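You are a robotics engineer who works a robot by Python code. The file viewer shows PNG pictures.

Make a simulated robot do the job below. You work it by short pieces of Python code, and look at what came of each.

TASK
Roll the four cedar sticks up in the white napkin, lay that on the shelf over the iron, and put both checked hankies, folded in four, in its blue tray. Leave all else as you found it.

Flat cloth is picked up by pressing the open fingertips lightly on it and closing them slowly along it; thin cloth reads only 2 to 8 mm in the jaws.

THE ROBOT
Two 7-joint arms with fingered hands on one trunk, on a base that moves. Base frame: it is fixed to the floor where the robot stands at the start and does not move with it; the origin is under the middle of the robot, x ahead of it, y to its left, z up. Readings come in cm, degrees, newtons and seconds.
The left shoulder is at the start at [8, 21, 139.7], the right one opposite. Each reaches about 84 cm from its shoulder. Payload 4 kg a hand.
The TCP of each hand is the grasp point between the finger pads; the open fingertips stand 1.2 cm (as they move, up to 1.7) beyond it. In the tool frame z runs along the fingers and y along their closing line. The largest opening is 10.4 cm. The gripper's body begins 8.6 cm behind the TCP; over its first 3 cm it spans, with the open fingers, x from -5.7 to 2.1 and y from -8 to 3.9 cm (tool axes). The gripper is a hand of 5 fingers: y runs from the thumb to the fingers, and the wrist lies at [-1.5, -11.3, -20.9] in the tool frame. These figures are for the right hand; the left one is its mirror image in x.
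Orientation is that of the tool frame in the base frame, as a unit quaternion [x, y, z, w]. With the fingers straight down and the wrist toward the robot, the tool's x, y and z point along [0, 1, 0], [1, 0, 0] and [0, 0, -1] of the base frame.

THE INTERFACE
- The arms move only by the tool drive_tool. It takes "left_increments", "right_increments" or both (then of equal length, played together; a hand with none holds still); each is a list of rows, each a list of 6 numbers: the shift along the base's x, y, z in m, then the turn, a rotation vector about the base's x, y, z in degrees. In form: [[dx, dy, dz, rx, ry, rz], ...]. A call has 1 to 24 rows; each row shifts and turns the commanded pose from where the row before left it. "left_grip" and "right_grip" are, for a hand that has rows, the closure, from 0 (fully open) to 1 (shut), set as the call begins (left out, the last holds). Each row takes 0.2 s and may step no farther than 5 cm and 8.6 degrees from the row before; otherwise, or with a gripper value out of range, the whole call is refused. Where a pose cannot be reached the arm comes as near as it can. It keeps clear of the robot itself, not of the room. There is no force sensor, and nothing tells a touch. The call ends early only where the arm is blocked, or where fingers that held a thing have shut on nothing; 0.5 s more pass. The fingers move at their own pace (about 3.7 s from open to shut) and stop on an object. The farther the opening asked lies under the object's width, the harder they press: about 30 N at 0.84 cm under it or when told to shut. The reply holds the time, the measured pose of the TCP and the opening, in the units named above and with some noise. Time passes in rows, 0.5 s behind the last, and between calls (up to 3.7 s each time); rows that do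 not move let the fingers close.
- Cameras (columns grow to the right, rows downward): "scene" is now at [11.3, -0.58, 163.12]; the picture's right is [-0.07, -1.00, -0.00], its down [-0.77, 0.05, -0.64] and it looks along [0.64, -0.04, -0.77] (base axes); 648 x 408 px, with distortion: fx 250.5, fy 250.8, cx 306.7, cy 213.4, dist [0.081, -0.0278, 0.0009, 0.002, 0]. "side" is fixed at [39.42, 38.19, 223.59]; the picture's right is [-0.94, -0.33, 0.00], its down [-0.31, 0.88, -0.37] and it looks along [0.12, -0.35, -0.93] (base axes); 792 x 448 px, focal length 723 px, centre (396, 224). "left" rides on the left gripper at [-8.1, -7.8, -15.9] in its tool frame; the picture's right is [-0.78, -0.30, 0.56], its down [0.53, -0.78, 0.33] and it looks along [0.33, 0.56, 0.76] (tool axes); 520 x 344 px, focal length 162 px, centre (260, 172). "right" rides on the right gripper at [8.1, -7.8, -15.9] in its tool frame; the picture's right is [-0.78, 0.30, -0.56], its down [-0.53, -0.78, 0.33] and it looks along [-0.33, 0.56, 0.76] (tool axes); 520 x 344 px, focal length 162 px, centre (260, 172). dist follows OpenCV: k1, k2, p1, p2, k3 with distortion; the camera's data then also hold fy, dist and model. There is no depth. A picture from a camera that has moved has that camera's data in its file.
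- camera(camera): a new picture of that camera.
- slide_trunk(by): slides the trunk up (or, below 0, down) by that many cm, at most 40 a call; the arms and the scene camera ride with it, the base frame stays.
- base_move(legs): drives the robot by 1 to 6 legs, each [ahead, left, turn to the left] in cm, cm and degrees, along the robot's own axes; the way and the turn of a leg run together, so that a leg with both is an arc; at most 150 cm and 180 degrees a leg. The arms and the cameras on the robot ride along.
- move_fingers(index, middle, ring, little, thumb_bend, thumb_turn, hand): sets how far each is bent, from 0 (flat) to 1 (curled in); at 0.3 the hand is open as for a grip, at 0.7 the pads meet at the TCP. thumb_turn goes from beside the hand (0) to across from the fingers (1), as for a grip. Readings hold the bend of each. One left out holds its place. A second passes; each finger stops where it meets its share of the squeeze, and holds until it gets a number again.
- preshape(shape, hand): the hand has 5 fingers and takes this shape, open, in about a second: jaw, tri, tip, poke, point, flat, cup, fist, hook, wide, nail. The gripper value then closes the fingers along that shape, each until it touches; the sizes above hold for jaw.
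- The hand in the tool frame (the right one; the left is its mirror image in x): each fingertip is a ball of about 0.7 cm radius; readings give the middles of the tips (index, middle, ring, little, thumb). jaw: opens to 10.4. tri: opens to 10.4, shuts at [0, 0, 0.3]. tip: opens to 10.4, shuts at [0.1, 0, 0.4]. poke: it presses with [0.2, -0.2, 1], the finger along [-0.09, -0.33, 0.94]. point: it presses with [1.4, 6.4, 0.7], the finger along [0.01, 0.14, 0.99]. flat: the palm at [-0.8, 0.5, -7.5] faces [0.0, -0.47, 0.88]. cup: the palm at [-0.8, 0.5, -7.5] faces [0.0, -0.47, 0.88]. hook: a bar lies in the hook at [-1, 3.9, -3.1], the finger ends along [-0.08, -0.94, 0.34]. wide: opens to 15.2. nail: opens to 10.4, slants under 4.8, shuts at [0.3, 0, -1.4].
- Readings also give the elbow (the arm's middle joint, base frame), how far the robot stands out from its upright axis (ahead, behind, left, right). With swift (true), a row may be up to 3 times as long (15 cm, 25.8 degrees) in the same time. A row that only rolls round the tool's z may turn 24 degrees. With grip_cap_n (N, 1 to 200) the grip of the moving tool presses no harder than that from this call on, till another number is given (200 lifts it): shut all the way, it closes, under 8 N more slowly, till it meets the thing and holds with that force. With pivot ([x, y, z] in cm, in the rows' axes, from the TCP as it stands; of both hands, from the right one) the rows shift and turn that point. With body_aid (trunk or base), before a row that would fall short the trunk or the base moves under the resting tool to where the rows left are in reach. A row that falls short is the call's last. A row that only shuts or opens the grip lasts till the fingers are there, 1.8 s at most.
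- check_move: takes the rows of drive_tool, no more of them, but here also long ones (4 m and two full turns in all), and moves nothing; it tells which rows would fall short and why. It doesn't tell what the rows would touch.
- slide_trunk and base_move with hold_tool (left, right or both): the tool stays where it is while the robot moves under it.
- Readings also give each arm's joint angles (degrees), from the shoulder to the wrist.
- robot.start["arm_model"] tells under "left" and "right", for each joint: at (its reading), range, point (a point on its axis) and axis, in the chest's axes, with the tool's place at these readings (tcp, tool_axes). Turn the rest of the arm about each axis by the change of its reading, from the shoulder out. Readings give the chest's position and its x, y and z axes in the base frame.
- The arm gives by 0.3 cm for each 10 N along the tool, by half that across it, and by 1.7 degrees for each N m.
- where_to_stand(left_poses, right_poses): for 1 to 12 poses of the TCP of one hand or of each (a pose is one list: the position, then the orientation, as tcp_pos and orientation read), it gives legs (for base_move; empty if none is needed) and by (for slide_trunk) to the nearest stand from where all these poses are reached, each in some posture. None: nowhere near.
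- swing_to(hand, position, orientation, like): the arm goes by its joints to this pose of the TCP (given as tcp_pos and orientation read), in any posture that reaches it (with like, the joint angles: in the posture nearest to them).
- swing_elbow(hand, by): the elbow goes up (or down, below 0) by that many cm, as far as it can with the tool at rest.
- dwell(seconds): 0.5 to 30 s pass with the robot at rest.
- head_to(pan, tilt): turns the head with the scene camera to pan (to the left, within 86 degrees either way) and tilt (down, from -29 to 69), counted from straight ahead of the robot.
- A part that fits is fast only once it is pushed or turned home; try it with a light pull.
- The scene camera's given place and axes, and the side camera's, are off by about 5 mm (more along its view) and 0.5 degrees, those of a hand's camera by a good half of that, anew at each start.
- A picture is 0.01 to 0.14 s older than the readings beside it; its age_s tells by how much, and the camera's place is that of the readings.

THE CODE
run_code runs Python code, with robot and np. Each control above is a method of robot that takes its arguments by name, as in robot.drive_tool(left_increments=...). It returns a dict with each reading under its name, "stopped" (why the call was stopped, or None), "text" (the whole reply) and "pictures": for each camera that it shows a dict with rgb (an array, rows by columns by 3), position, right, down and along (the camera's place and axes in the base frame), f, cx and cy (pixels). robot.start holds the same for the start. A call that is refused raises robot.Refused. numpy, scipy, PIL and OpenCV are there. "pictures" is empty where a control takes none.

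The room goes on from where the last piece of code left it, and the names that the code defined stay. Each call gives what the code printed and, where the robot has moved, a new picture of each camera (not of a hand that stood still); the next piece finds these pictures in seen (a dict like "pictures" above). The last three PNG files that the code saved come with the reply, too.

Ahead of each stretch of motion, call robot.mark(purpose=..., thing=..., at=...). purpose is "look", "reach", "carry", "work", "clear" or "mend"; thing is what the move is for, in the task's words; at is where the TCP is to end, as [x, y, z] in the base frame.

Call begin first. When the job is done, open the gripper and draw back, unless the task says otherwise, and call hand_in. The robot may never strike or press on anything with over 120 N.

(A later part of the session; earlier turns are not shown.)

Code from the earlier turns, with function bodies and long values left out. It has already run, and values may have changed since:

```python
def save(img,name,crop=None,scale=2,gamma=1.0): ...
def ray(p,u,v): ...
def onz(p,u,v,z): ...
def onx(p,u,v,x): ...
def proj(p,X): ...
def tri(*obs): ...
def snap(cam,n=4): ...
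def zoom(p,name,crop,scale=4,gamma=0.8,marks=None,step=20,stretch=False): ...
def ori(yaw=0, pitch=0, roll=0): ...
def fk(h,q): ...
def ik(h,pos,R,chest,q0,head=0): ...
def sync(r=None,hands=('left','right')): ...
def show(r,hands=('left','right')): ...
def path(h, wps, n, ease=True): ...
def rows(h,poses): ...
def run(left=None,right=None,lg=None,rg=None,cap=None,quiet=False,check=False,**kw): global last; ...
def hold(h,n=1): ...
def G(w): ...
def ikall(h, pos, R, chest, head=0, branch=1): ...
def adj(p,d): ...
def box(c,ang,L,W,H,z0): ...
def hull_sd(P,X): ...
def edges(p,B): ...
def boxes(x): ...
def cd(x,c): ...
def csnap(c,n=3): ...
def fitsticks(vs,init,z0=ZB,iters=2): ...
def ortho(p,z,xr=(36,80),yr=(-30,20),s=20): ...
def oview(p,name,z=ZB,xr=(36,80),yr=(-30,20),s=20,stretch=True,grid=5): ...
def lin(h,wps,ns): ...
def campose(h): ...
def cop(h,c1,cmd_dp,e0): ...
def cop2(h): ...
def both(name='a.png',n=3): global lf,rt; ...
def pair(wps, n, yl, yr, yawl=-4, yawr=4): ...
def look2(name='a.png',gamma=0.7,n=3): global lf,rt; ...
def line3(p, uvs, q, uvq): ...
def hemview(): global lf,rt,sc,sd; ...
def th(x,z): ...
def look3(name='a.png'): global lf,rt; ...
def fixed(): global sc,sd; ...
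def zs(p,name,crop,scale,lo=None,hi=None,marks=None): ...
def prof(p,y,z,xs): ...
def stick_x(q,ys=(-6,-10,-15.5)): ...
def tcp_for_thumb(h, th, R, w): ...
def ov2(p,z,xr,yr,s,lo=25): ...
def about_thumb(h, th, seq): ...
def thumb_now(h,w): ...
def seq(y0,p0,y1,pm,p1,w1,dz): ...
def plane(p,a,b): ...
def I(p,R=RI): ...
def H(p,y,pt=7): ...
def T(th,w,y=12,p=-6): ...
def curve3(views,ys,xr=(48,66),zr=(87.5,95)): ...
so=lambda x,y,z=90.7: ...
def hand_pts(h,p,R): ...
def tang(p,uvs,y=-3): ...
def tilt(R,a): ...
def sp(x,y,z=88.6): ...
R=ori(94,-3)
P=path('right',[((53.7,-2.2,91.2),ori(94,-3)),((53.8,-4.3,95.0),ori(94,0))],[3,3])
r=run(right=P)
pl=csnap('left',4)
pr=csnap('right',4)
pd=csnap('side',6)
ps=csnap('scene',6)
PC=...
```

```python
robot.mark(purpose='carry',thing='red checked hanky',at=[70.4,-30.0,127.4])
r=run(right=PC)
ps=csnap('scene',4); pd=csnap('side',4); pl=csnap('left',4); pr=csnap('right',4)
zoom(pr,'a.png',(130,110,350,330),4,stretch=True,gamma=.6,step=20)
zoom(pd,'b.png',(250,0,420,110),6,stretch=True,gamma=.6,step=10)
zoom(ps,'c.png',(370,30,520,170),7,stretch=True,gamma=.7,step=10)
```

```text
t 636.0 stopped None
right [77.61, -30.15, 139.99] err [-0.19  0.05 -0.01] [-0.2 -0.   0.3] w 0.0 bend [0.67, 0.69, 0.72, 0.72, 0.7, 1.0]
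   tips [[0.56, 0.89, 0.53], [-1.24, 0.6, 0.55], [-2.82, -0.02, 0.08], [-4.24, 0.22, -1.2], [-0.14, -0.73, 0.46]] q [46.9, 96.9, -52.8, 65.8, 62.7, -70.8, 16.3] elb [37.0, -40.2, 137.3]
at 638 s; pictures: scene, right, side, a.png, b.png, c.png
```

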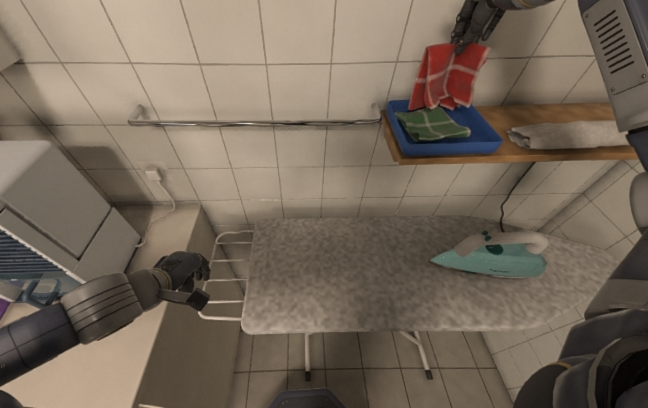

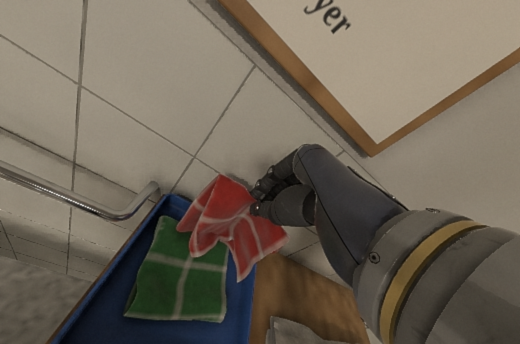

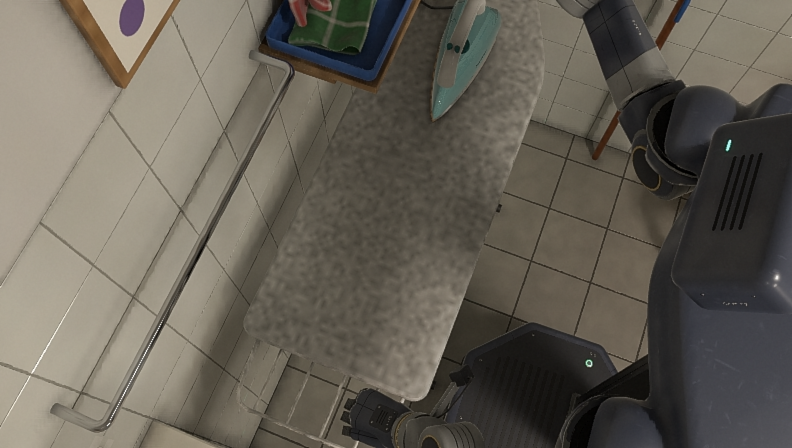

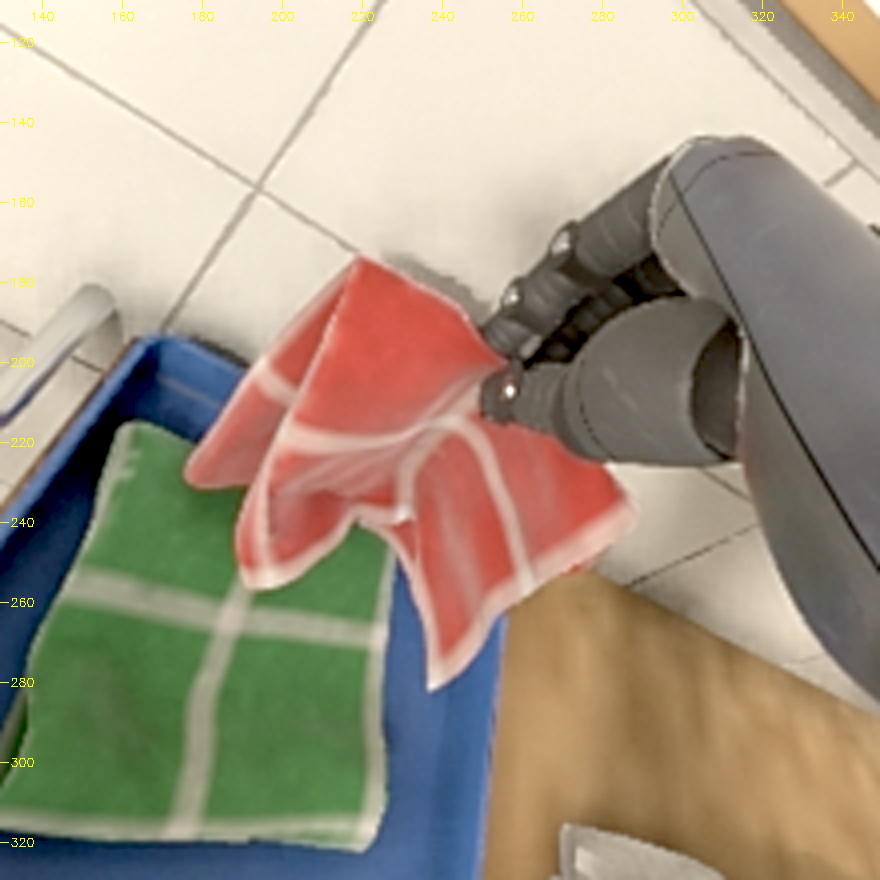

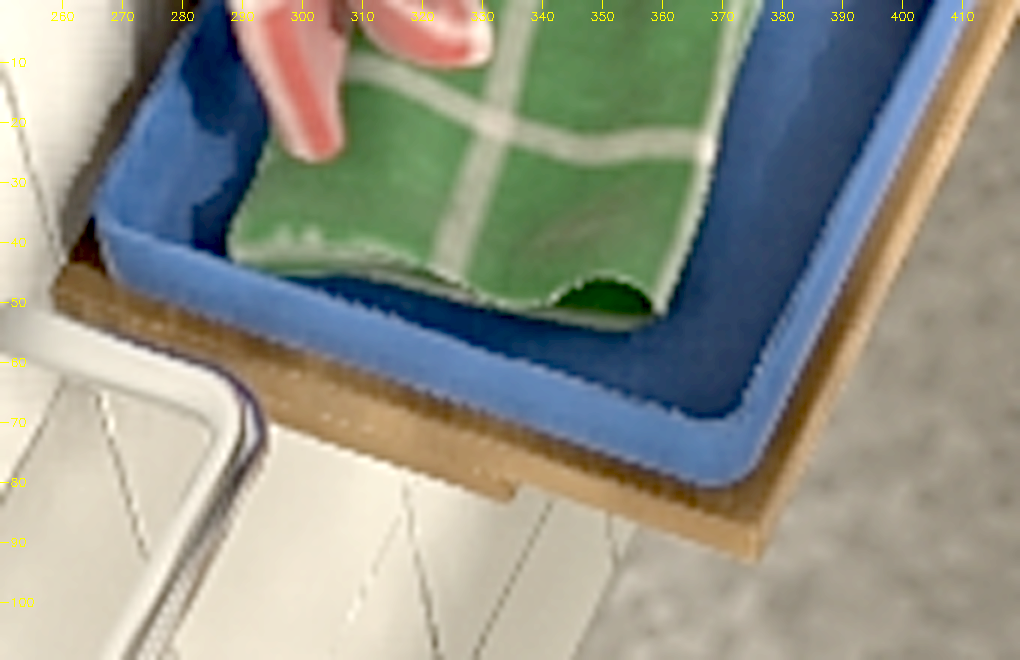

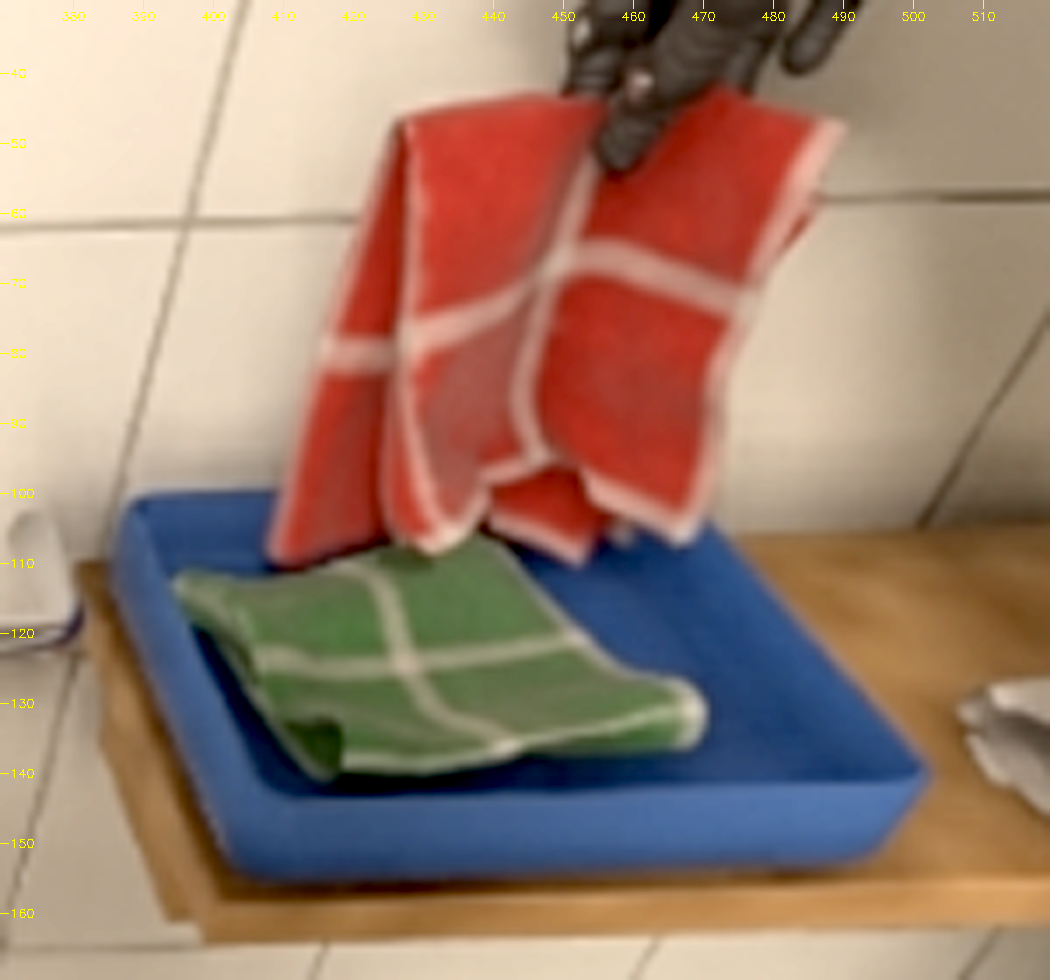

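```python
print('top half left corner',tri((pr,193,255),(ps,431,108),(pd,329,8)))
print('bottom half left corner',tri((pr,177,229),(ps,410,109),(pd,302,25)))
print('top half right corner',tri((pr,237,281),(ps,467,106)))
print('midline end',tri((pr,230,238),(ps,447,95)))
print('nose left',tri((pr,220,174),(ps,427,47)))
print('nose right',tri((pr,288,237),(ps,489,47)))
print('quarter left',tri((pr,201,218),(ps,428,78)))
print('quarter mid',tri((pr,241,215),(ps,449,67)))
print('quarter right',tri((pr,261,256),(ps,476,73)))
print('green cross',tri((pr,187,264),(ps,427,124),(pd,332,20)))
print('green nose mid',tri((pr,175,317),(ps,441,136),(pd,367,24)))
print('green far mid',tri((ps,420,111),(pd,306,11)))
print(robot.start['arm_model']['right'].keys() if hasattr(robot.start['arm_model']['right'],'keys') else robot.start['arm_model']['right'])
try: print([j['range'] for j in robot.start['arm_model']['right']['joints']])
except Exception as e: print(e)
```

```text
top half left corner (array([ 74.19, -28.04, 128.87]), [0.07, 0.09, 0.15])
bottom half left corner (array([ 77.69, -24.96, 126.94]), [0.08, 0.22, 0.25])
top half right corner (array([ 72.63, -34.91, 129.78]), [0.01, 0.01])
midline end (array([ 77.91, -32.6 , 129.84]), [0.14, 0.14])
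nose left (array([ 79.1 , -24.92, 139.24]), [0.05, 0.05])
nose right (array([ 74.85, -34.83, 140.03]), [0.04, 0.04])
quarter left (array([ 75.94, -25.86, 134.59]), [0.01, 0.01])
quarter mid (array([ 78.17, -30.61, 135.64]), [0.07, 0.07])
quarter right (array([ 73.76, -34.1 , 135.96]), [0.0, 0.0])
green cross (array([ 74.37, -28.77, 124.87]), [0.08, 0.07, 0.15])
green nose mid (array([ 68.49, -29.56, 125.38]), [0.08, 0.06, 0.13])
green far mid (array([ 78.55, -28.18, 125.94]), [0.04, 0.04])
dict_keys(['at', 'range', 'point', 'axis', 'slides', 'tcp', 'tool_axes'])
'joints'
at 638 s; pictures: none, as the robot has not moved
```

```python
ps=csnap('scene',10); pr=csnap('right',10)
zoom(ps,'a.png',(400,70,490,125),12,stretch=True,gamma=.7,step=10)
zoom(pr,'b.png',(165,160,300,295),8,stretch=True,gamma=.7,step=10)
for uv in [(452,109),(458,106),(486,58)]:
    print(uv,[onz(ps,*uv,z).round(1) for z in (127,128,129,137)])
print(robot.start['arm_model']['right']['range'])
PB=path('right',[((73,-30,140.3),ori(4,20)),((68.6,-30,139.0),ori(10,18)),((68.8,-30,137.0),ori(10,17)),((72.3,-30,134.3),ori(10,16)),((75.6,-30,130.7),ori(10,14)),((77.4,-30,127.6),ori(10,12))],[3,3,2,3,3,3])
c=run(right=PB,check=True)
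```

```text
(452, 109) [array([ 76.8, -34.7, 127. ]), array([ 75. , -33.5, 128. ]), array([ 73.2, -32.3, 129. ]), array([ 58.7, -22.5, 137. ])]
(458, 106) [array([ 78. , -36.7, 127. ]), array([ 76.1, -35.4, 128. ]), array([ 74.3, -34.1, 129. ]), array([ 59.5, -23.8, 137. ])]
(486, 58) [array([105.3, -57. , 127. ]), array([102.6, -55.1, 128. ]), array([ 99.8, -53.1, 129. ]), array([ 78.1, -37.7, 137. ])]
[[-107.0, 107.0], [-66.0, 124.0], [-147.0, 147.0], [2.0, 147.0], [-164.0, 164.0], [-115.0, 115.0], [-172.0, 172.0]]
right rows 17 max step 1.84 2.11
every row is in reach
right fingertips at the last pose, as now bent (base frame): [[78.1, -29.2, 127.3], [78.1, -31.0, 127.1], [77.7, -32.7, 127.5], [77.9, -34.2, 128.8], [76.6, -30.1, 127.0]]
at 638 s; pictures: scene, side, a.png, b.png
```

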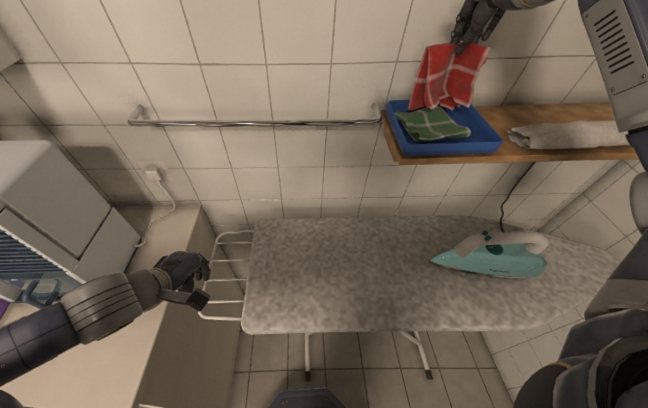

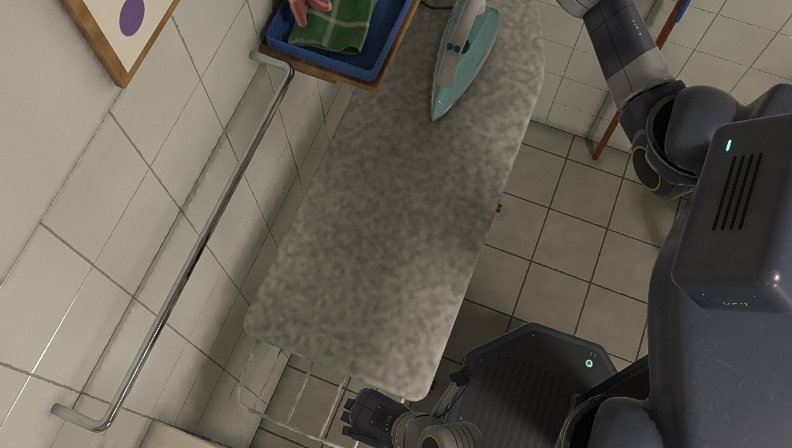

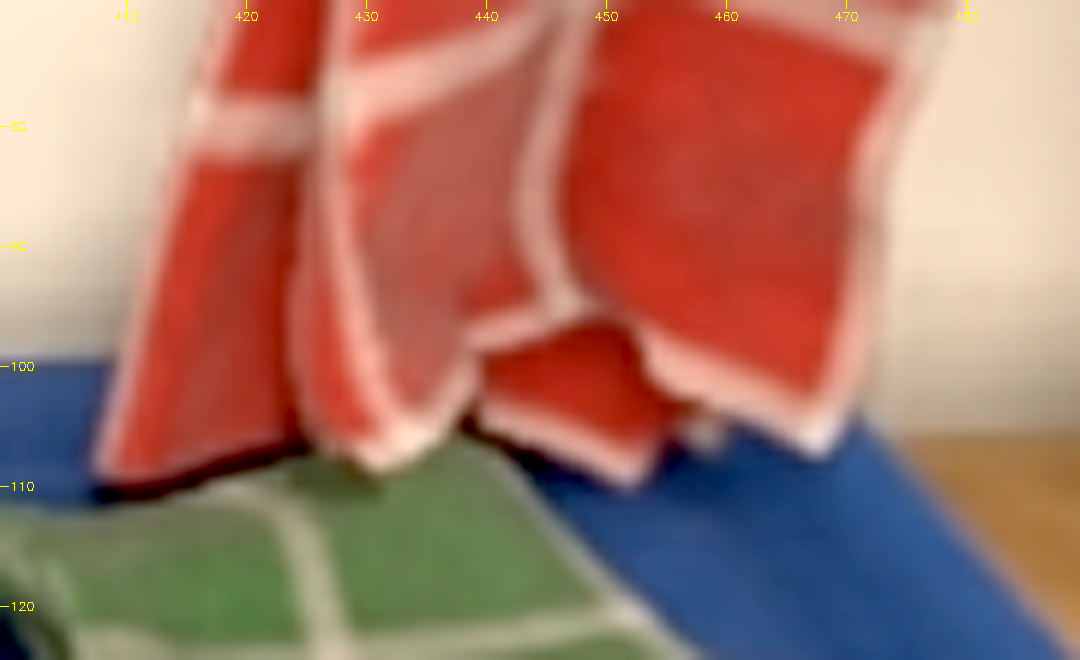

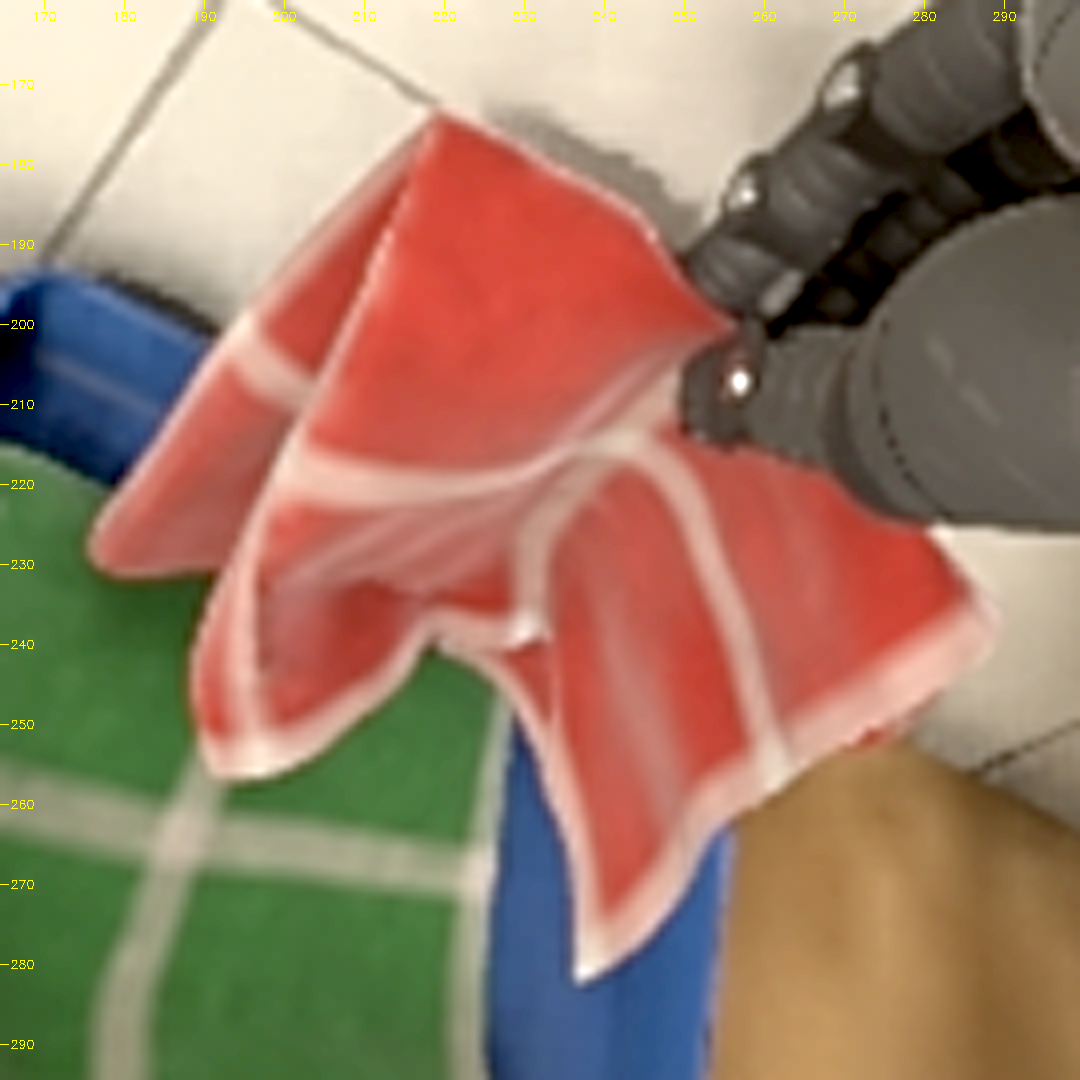

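```python
robot.mark(purpose='carry',thing='red checked hanky',at=[77.3,-29.8,127.4])
PB=path('right',[((73,-29.9,140.2),ori(3,20)),((68.4,-29.8,139.0),ori(8,19)),((69.7,-29.8,136.7),ori(8,18)),((72.6,-29.8,134.2),ori(8,16))],[3,4,3,4])
c=run(right=PB,check=True)
if 'every row' in c['text']: r=run(right=PB)
ps=csnap('scene',4); pd=csnap('side',4); pr=csnap('right',4)
zoom(pr,'a.png',(110,130,330,344),4,stretch=True,gamma=.6,step=20)
zoom(pd,'b.png',(250,0,420,110),6,stretch=True,gamma=.6,step=10)
zoom(ps,'c.png',(370,50,520,170),7,stretch=True,gamma=.7,step=10)
```

```text
right rows 14 max step 1.75 1.7
every row is in reach
right fingertips at the last pose, as now bent (base frame): [[73.3, -29.0, 133.9], [73.3, -30.8, 133.8], [72.9, -32.5, 134.1], [72.9, -34.0, 135.4], [71.9, -29.9, 133.6]]
t 641.8 stopped None
right [72.43, -29.8, 134.15] err [-0.17  0.   -0.05] [ 0.1 -0.2  0.4] w 0.0 bend [0.67, 0.69, 0.72, 0.72, 0.7, 1.0]
   tips [[0.56, 0.89, 0.53], [-1.24, 0.6, 0.55], [-2.82, -0.02, 0.08], [-4.24, 0.22, -1.2], [-0.14, -0.73, 0.46]] q [54.7, 88.2, -51.2, 77.0, 70.2, -74.2, 7.3] elb [33.7, -42.6, 132.8]
at 642 s; pictures: scene, right, side, a.png, b.png, c.png
```

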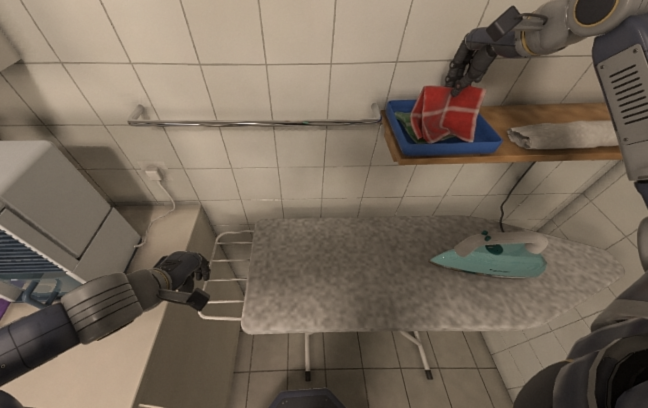

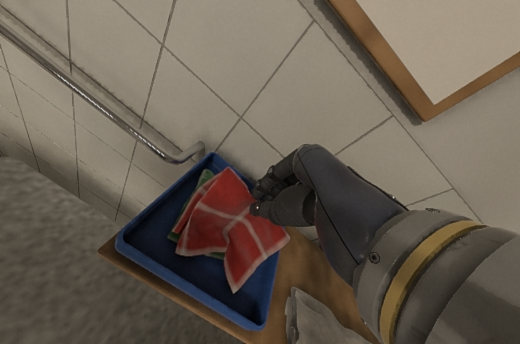

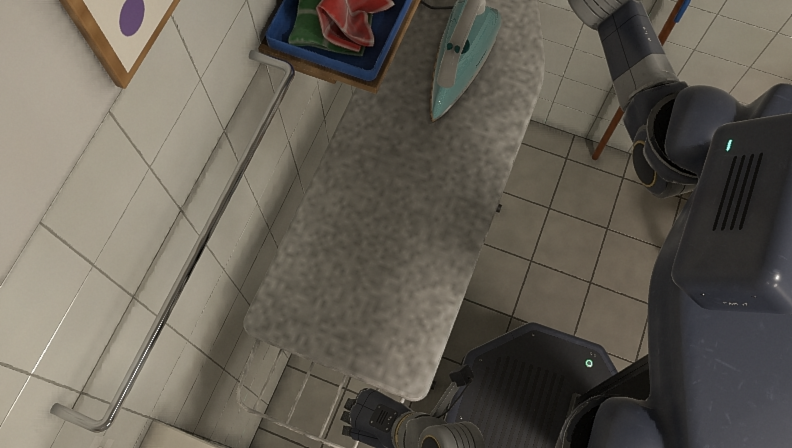

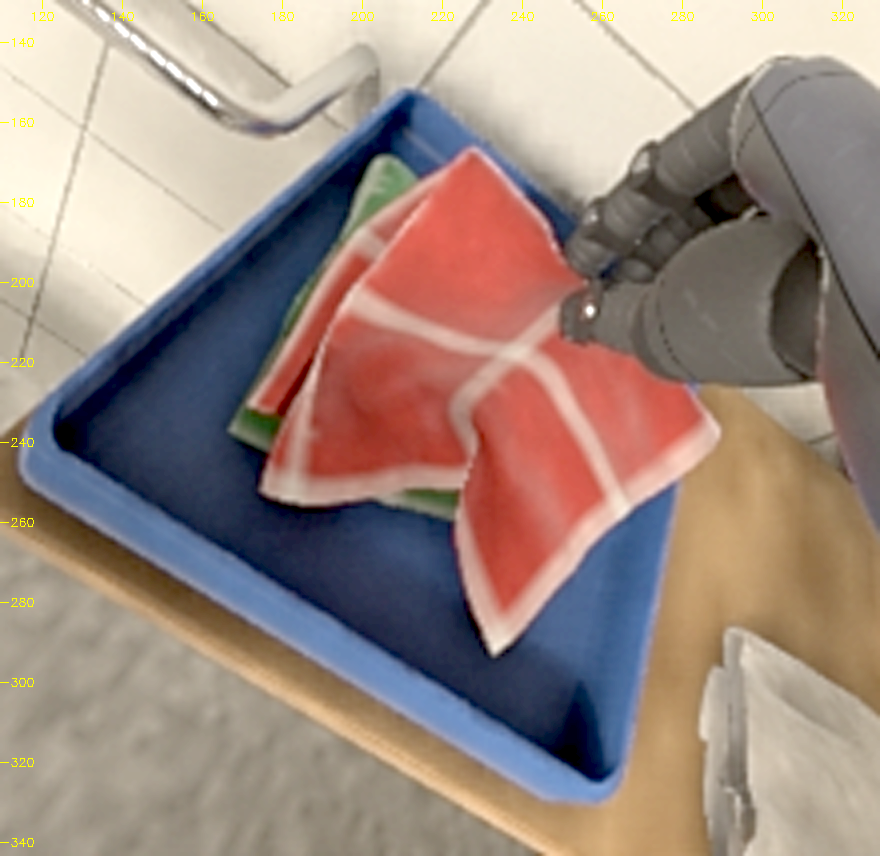

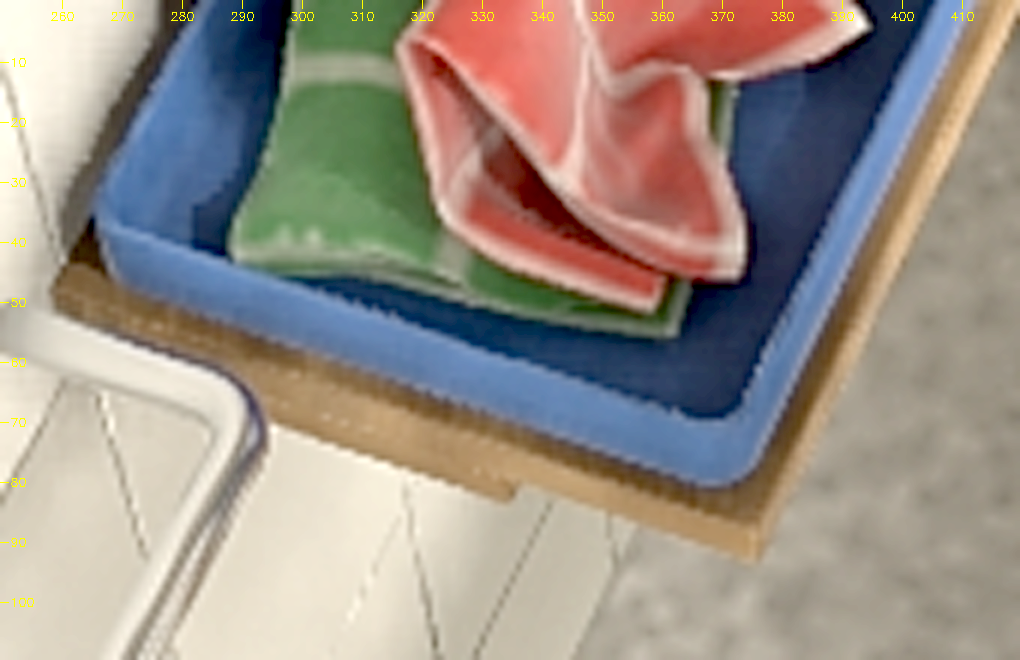

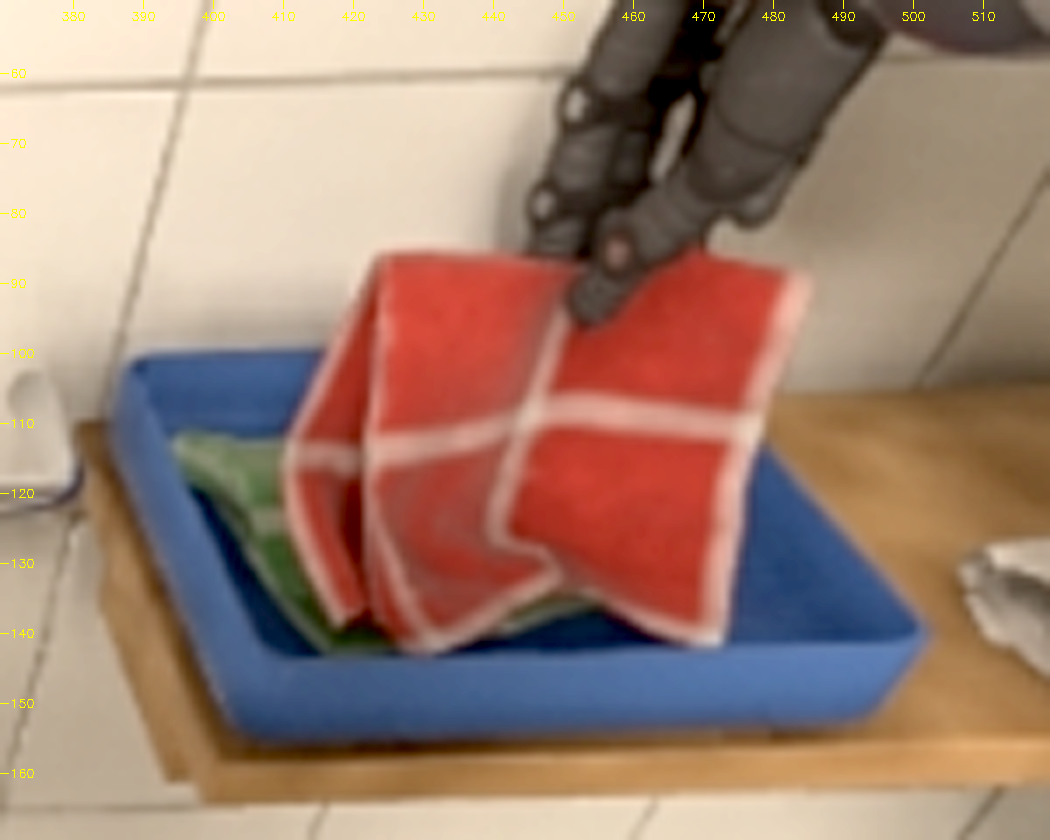

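```python
PB=path('right',[((75.7,-29.8,130.8),ori(8,14)),((77.6,-29.8,127.3),ori(8,12))],[4,5])
c=run(right=PB,check=True)
if 'every row' in c['text']: r=run(right=PB)
ps=csnap('scene',4); pd=csnap('side',4); pr=csnap('right',4)
zoom(pr,'a.png',(110,130,330,344),4,stretch=True,gamma=.6,step=20)
zoom(pd,'b.png',(250,0,420,110),6,stretch=True,gamma=.6,step=10)
zoom(ps,'c.png',(370,50,520,170),7,stretch=True,gamma=.7,step=10)
```

```text
right rows 9 max step 1.29 0.5
every row is in reach
right fingertips at the last pose, as now bent (base frame): [[78.3, -29.0, 127.0], [78.3, -30.8, 126.8], [77.8, -32.5, 127.2], [78.0, -34.0, 128.5], [76.8, -29.9, 126.7]]
t 644.0 stopped None
right [77.46, -29.75, 127.22] err [-0.14  0.05 -0.08] [ 0.2 -0.2  0.7] w 0.0 bend [0.67, 0.69, 0.72, 0.72, 0.7, 1.0]
   tips [[0.56, 0.89, 0.53], [-1.24, 0.6, 0.55], [-2.82, -0.02, 0.08], [-4.24, 0.22, -1.2], [-0.14, -0.73, 0.46]] q [47.7, 84.6, -56.6, 65.5, 67.6, -68.0, 2.2] elb [36.5, -40.4, 131.0]
at 644 s; pictures: scene, right, side, a.png, b.png, c.png
```

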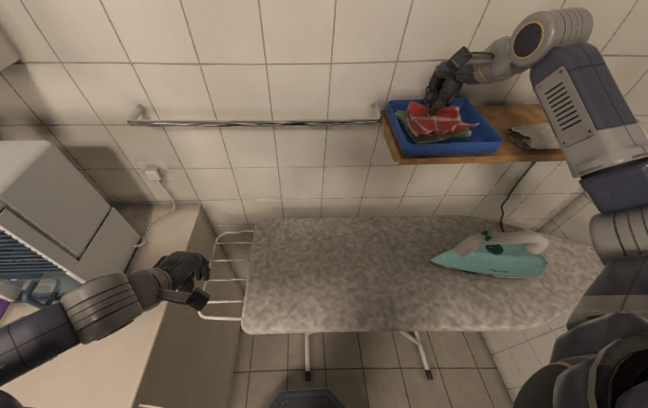

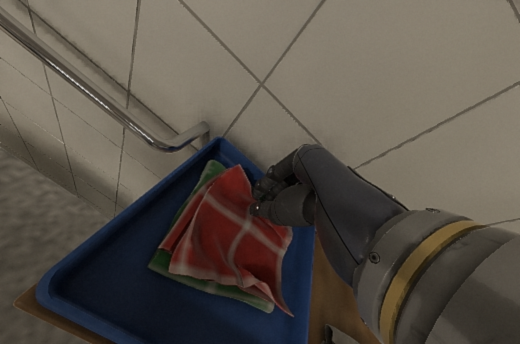

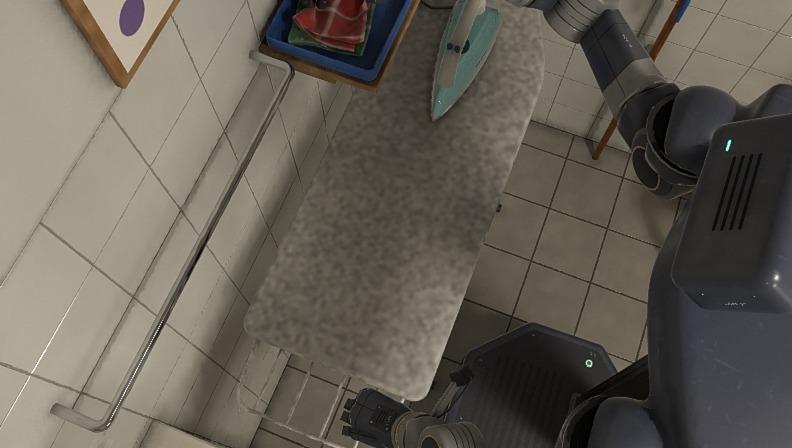

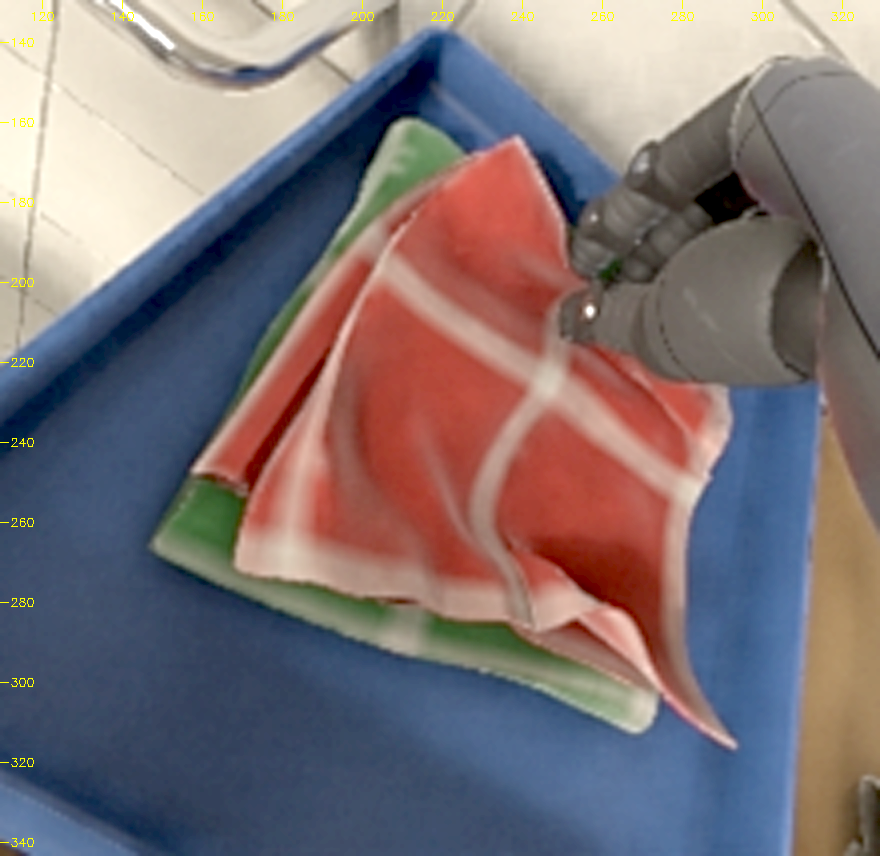

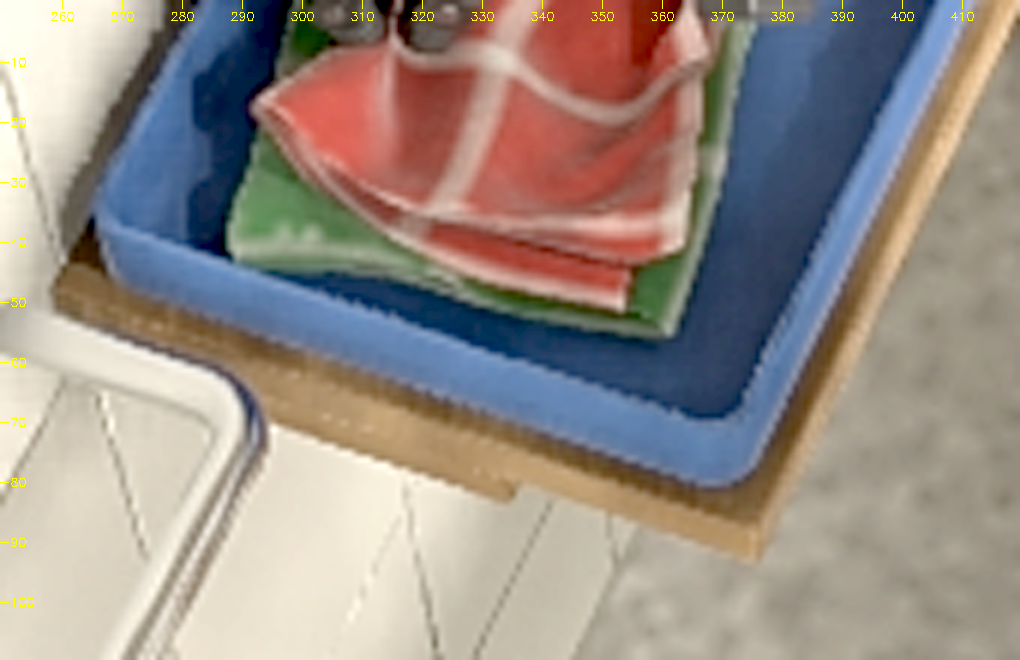

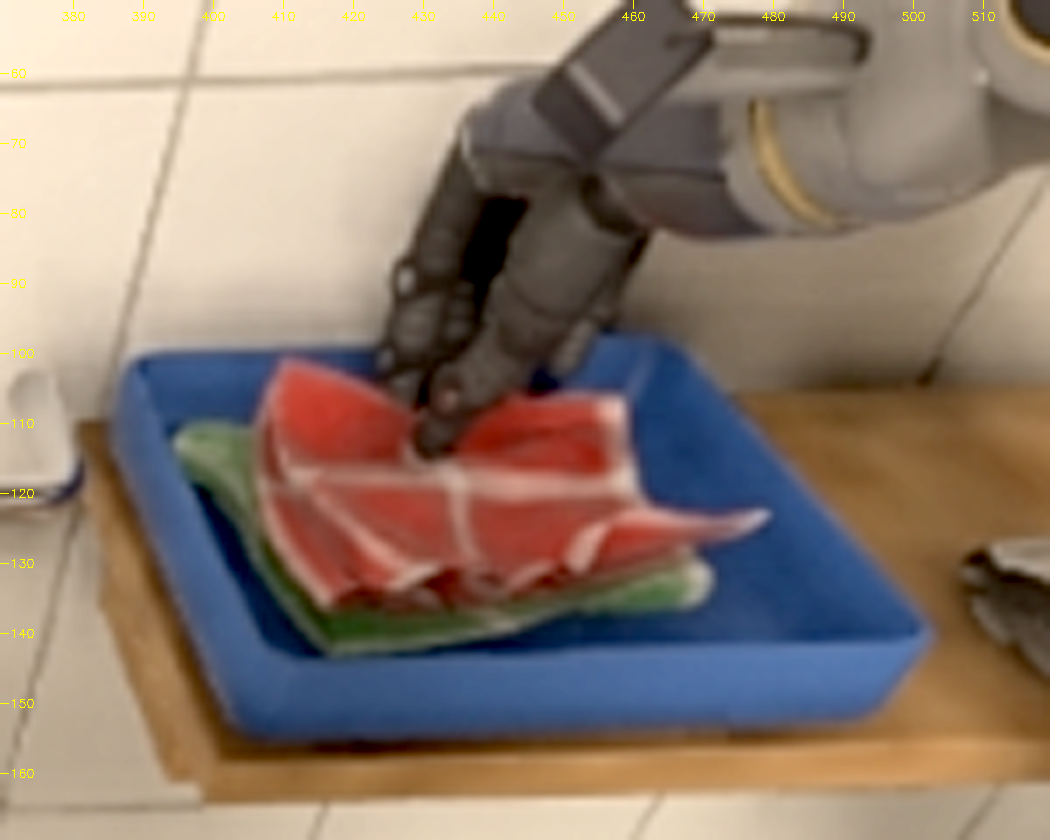

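```python
robot.mark(purpose='clear',thing='red checked hanky',at=[73.5,-31.5,135])
P=hold('right',4)+path('right',[((77.7,-29.8,130.5),ori(8,13)),((73.5,-31.5,135),ori(5,15))],[3,3])
c=run(right=P,check=True)
if 'every row' in c['text']: r=run(right=P,rg=G(2.0))
ps=csnap('scene',5); pd=csnap('side',5); pr=csnap('right',5)
zoom(pr,'a.png',(130,130,310,310),5,stretch=True,gamma=.6,step=20)
zoom(pd,'b.png',(250,0,420,110),6,stretch=True,gamma=.6,step=10)
zoom(ps,'c.png',(375,70,515,165),8,stretch=True,gamma=.7,step=10)
```

```text
right rows 10 max step 2.74 1.2
every row is in reach
right fingertips at the last pose, as now bent (base frame): [[74.3, -30.7, 134.7], [74.2, -32.6, 134.5], [73.6, -34.2, 134.9], [73.6, -35.7, 136.2], [72.8, -31.6, 134.4]]
t 647.7 stopped None
right [73.23, -31.44, 135.0] err [-0.27  0.06  0.  ] [0.1 0.  0.3] w 2.11 bend [0.62, 0.63, 0.62, 0.63, 0.62, 1.0]
   tips [[0.6, 1.73, 0.5], [-1.14, 1.69, 0.39], [-2.83, 1.69, 0.04], [-4.27, 1.91, -1.29], [0.02, -1.81, 0.3]] q [53.8, 91.2, -51.9, 72.3, 70.4, -74.8, 7.8] elb [34.1, -42.4, 134.2]
at 648 s; pictures: scene, right, side, a.png, b.png, c.png
```

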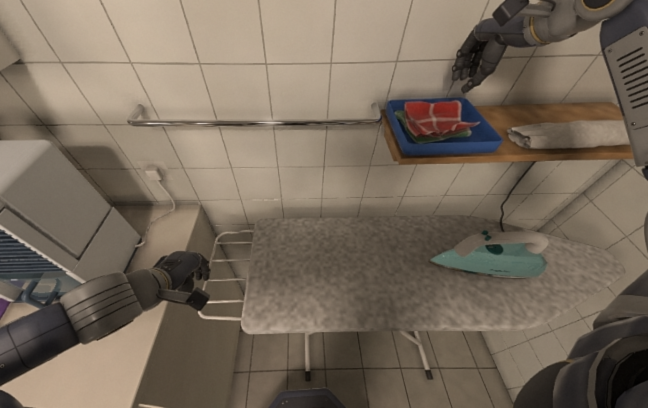

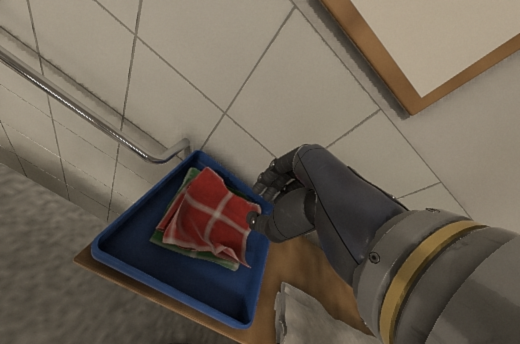

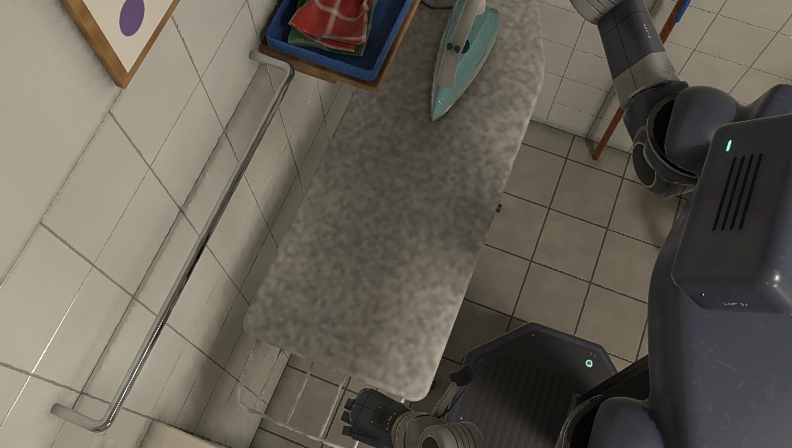

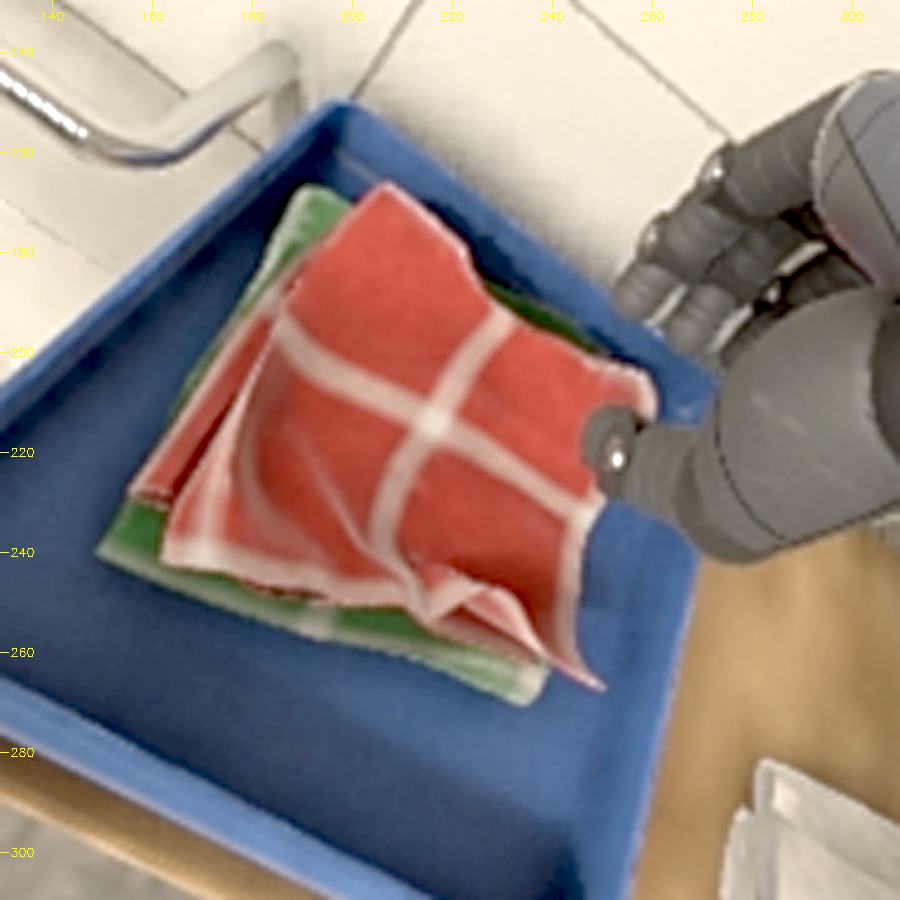

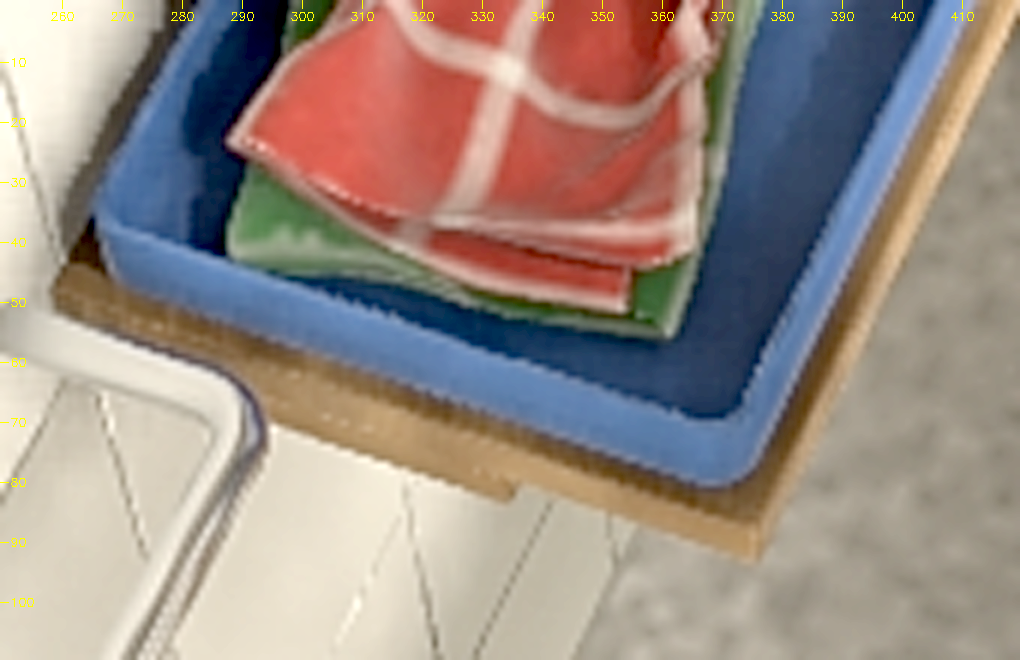

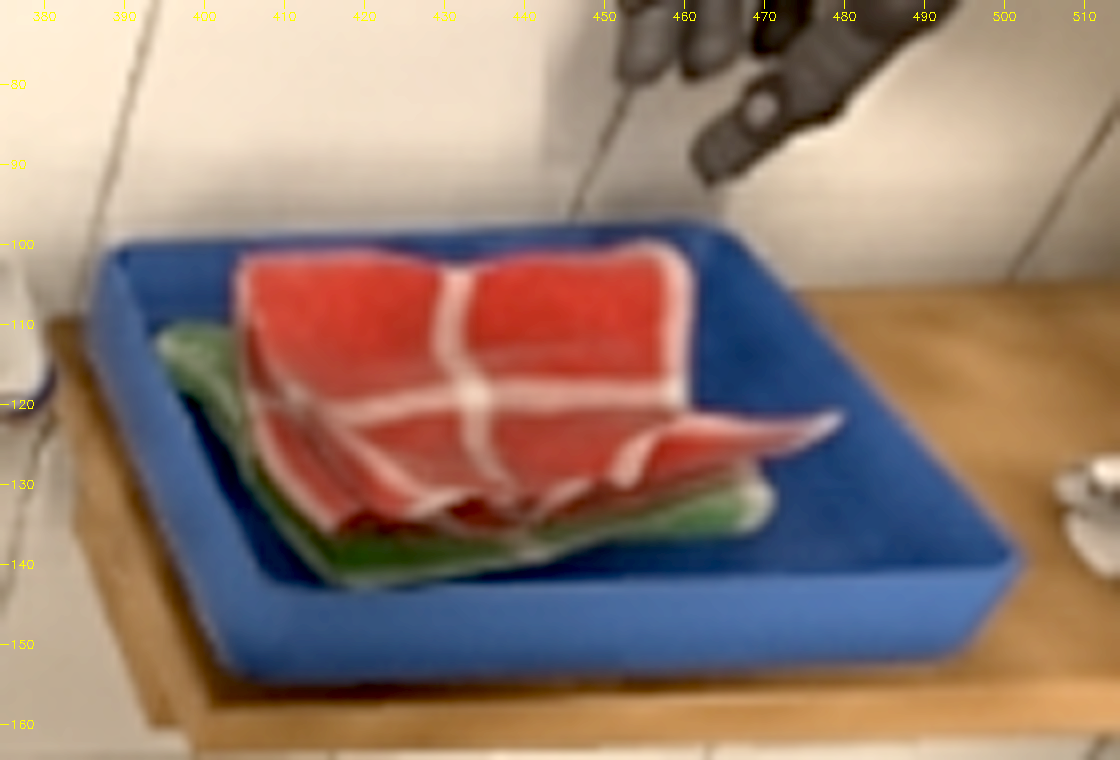

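```python
print('nose left',tri((pr,207,166),(ps,405,102),(pd,288,23)))
print('nose mid',tri((pr,230,193),(ps,432,103)))
print('nose right',tri((pr,258,205),(ps,459,101)))
print('cross',tri((pr,216,214),(ps,434,119),(pd,334,12)))
print('q right',tri((pr,247,232),(ps,459,119)))
print('q left',tri((pr,185,194),(ps,412,120),(pd,325,36)))
print('top right corner',tri((pr,250,267),(ps,479,121)))
print('hump',tri((pr,229,247),(ps,457,123)))
print('hump foot',tri((pr,215,253),(ps,452,130)))
print('top left corner',tri((pr,162,242),(ps,422,135),(pd,365,41)))
print('bottom left corner',tri((pr,156,228),(ps,416,136),(pd,354,51)))
print('green near left',tri((pr,149,240),(ps,415,141),(pd,362,55)))
print('green near right',tri((pr,235,270),(ps,469,134)))
print('green far left',tri((pr,191,167),(ps,395,111),(pd,288,42)))
print('tray far left rim',tri((pr,197,150),(ps,388,101),(pd,266,36)))
oview(pr,'a.png',126,(60,86),(-44,-16),34,True)
```

```text
nose left (array([ 79.81, -24.19, 127.58]), [0.1, 0.22, 0.28])
nose mid (array([ 77.26, -29.63, 128.4 ]), [0.05, 0.05])
nose right (array([ 78.13, -35.59, 128.36]), [0.73, 0.73])
cross (array([ 74.18, -29.67, 126.07]), [0.09, 0.22, 0.25])
q right (array([ 74.87, -36.16, 125.4 ]), [0.13, 0.13])
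q left (array([ 73.74, -24.32, 126.56]), [0.28, 0.21, 0.17])
top right corner (array([ 69.11, -36.68, 128.09]), [0.0, 0.0])
hump (array([ 70.51, -33.22, 127.03]), [0.05, 0.05])
hump foot (array([ 69.28, -31.99, 126.16]), [0.03, 0.03])
top left corner (array([ 67.46, -25.25, 126.46]), [0.29, 0.53, 0.29])
bottom left corner (array([ 68.68, -23.99, 125.46]), [0.11, 0.15, 0.23])
green near left (array([ 67.48, -23.97, 124.88]), [0.29, 0.31, 0.25])
green near right (array([ 69.01, -36.12, 125.09]), [0.05, 0.05])
green far left (array([ 79.3 , -22.17, 125.63]), [0.15, 0.26, 0.39])
tray far left rim (array([ 82.49, -21.14, 126.68]), [0.03, 0.12, 0.15])
at 648 s; pictures: a.png
```

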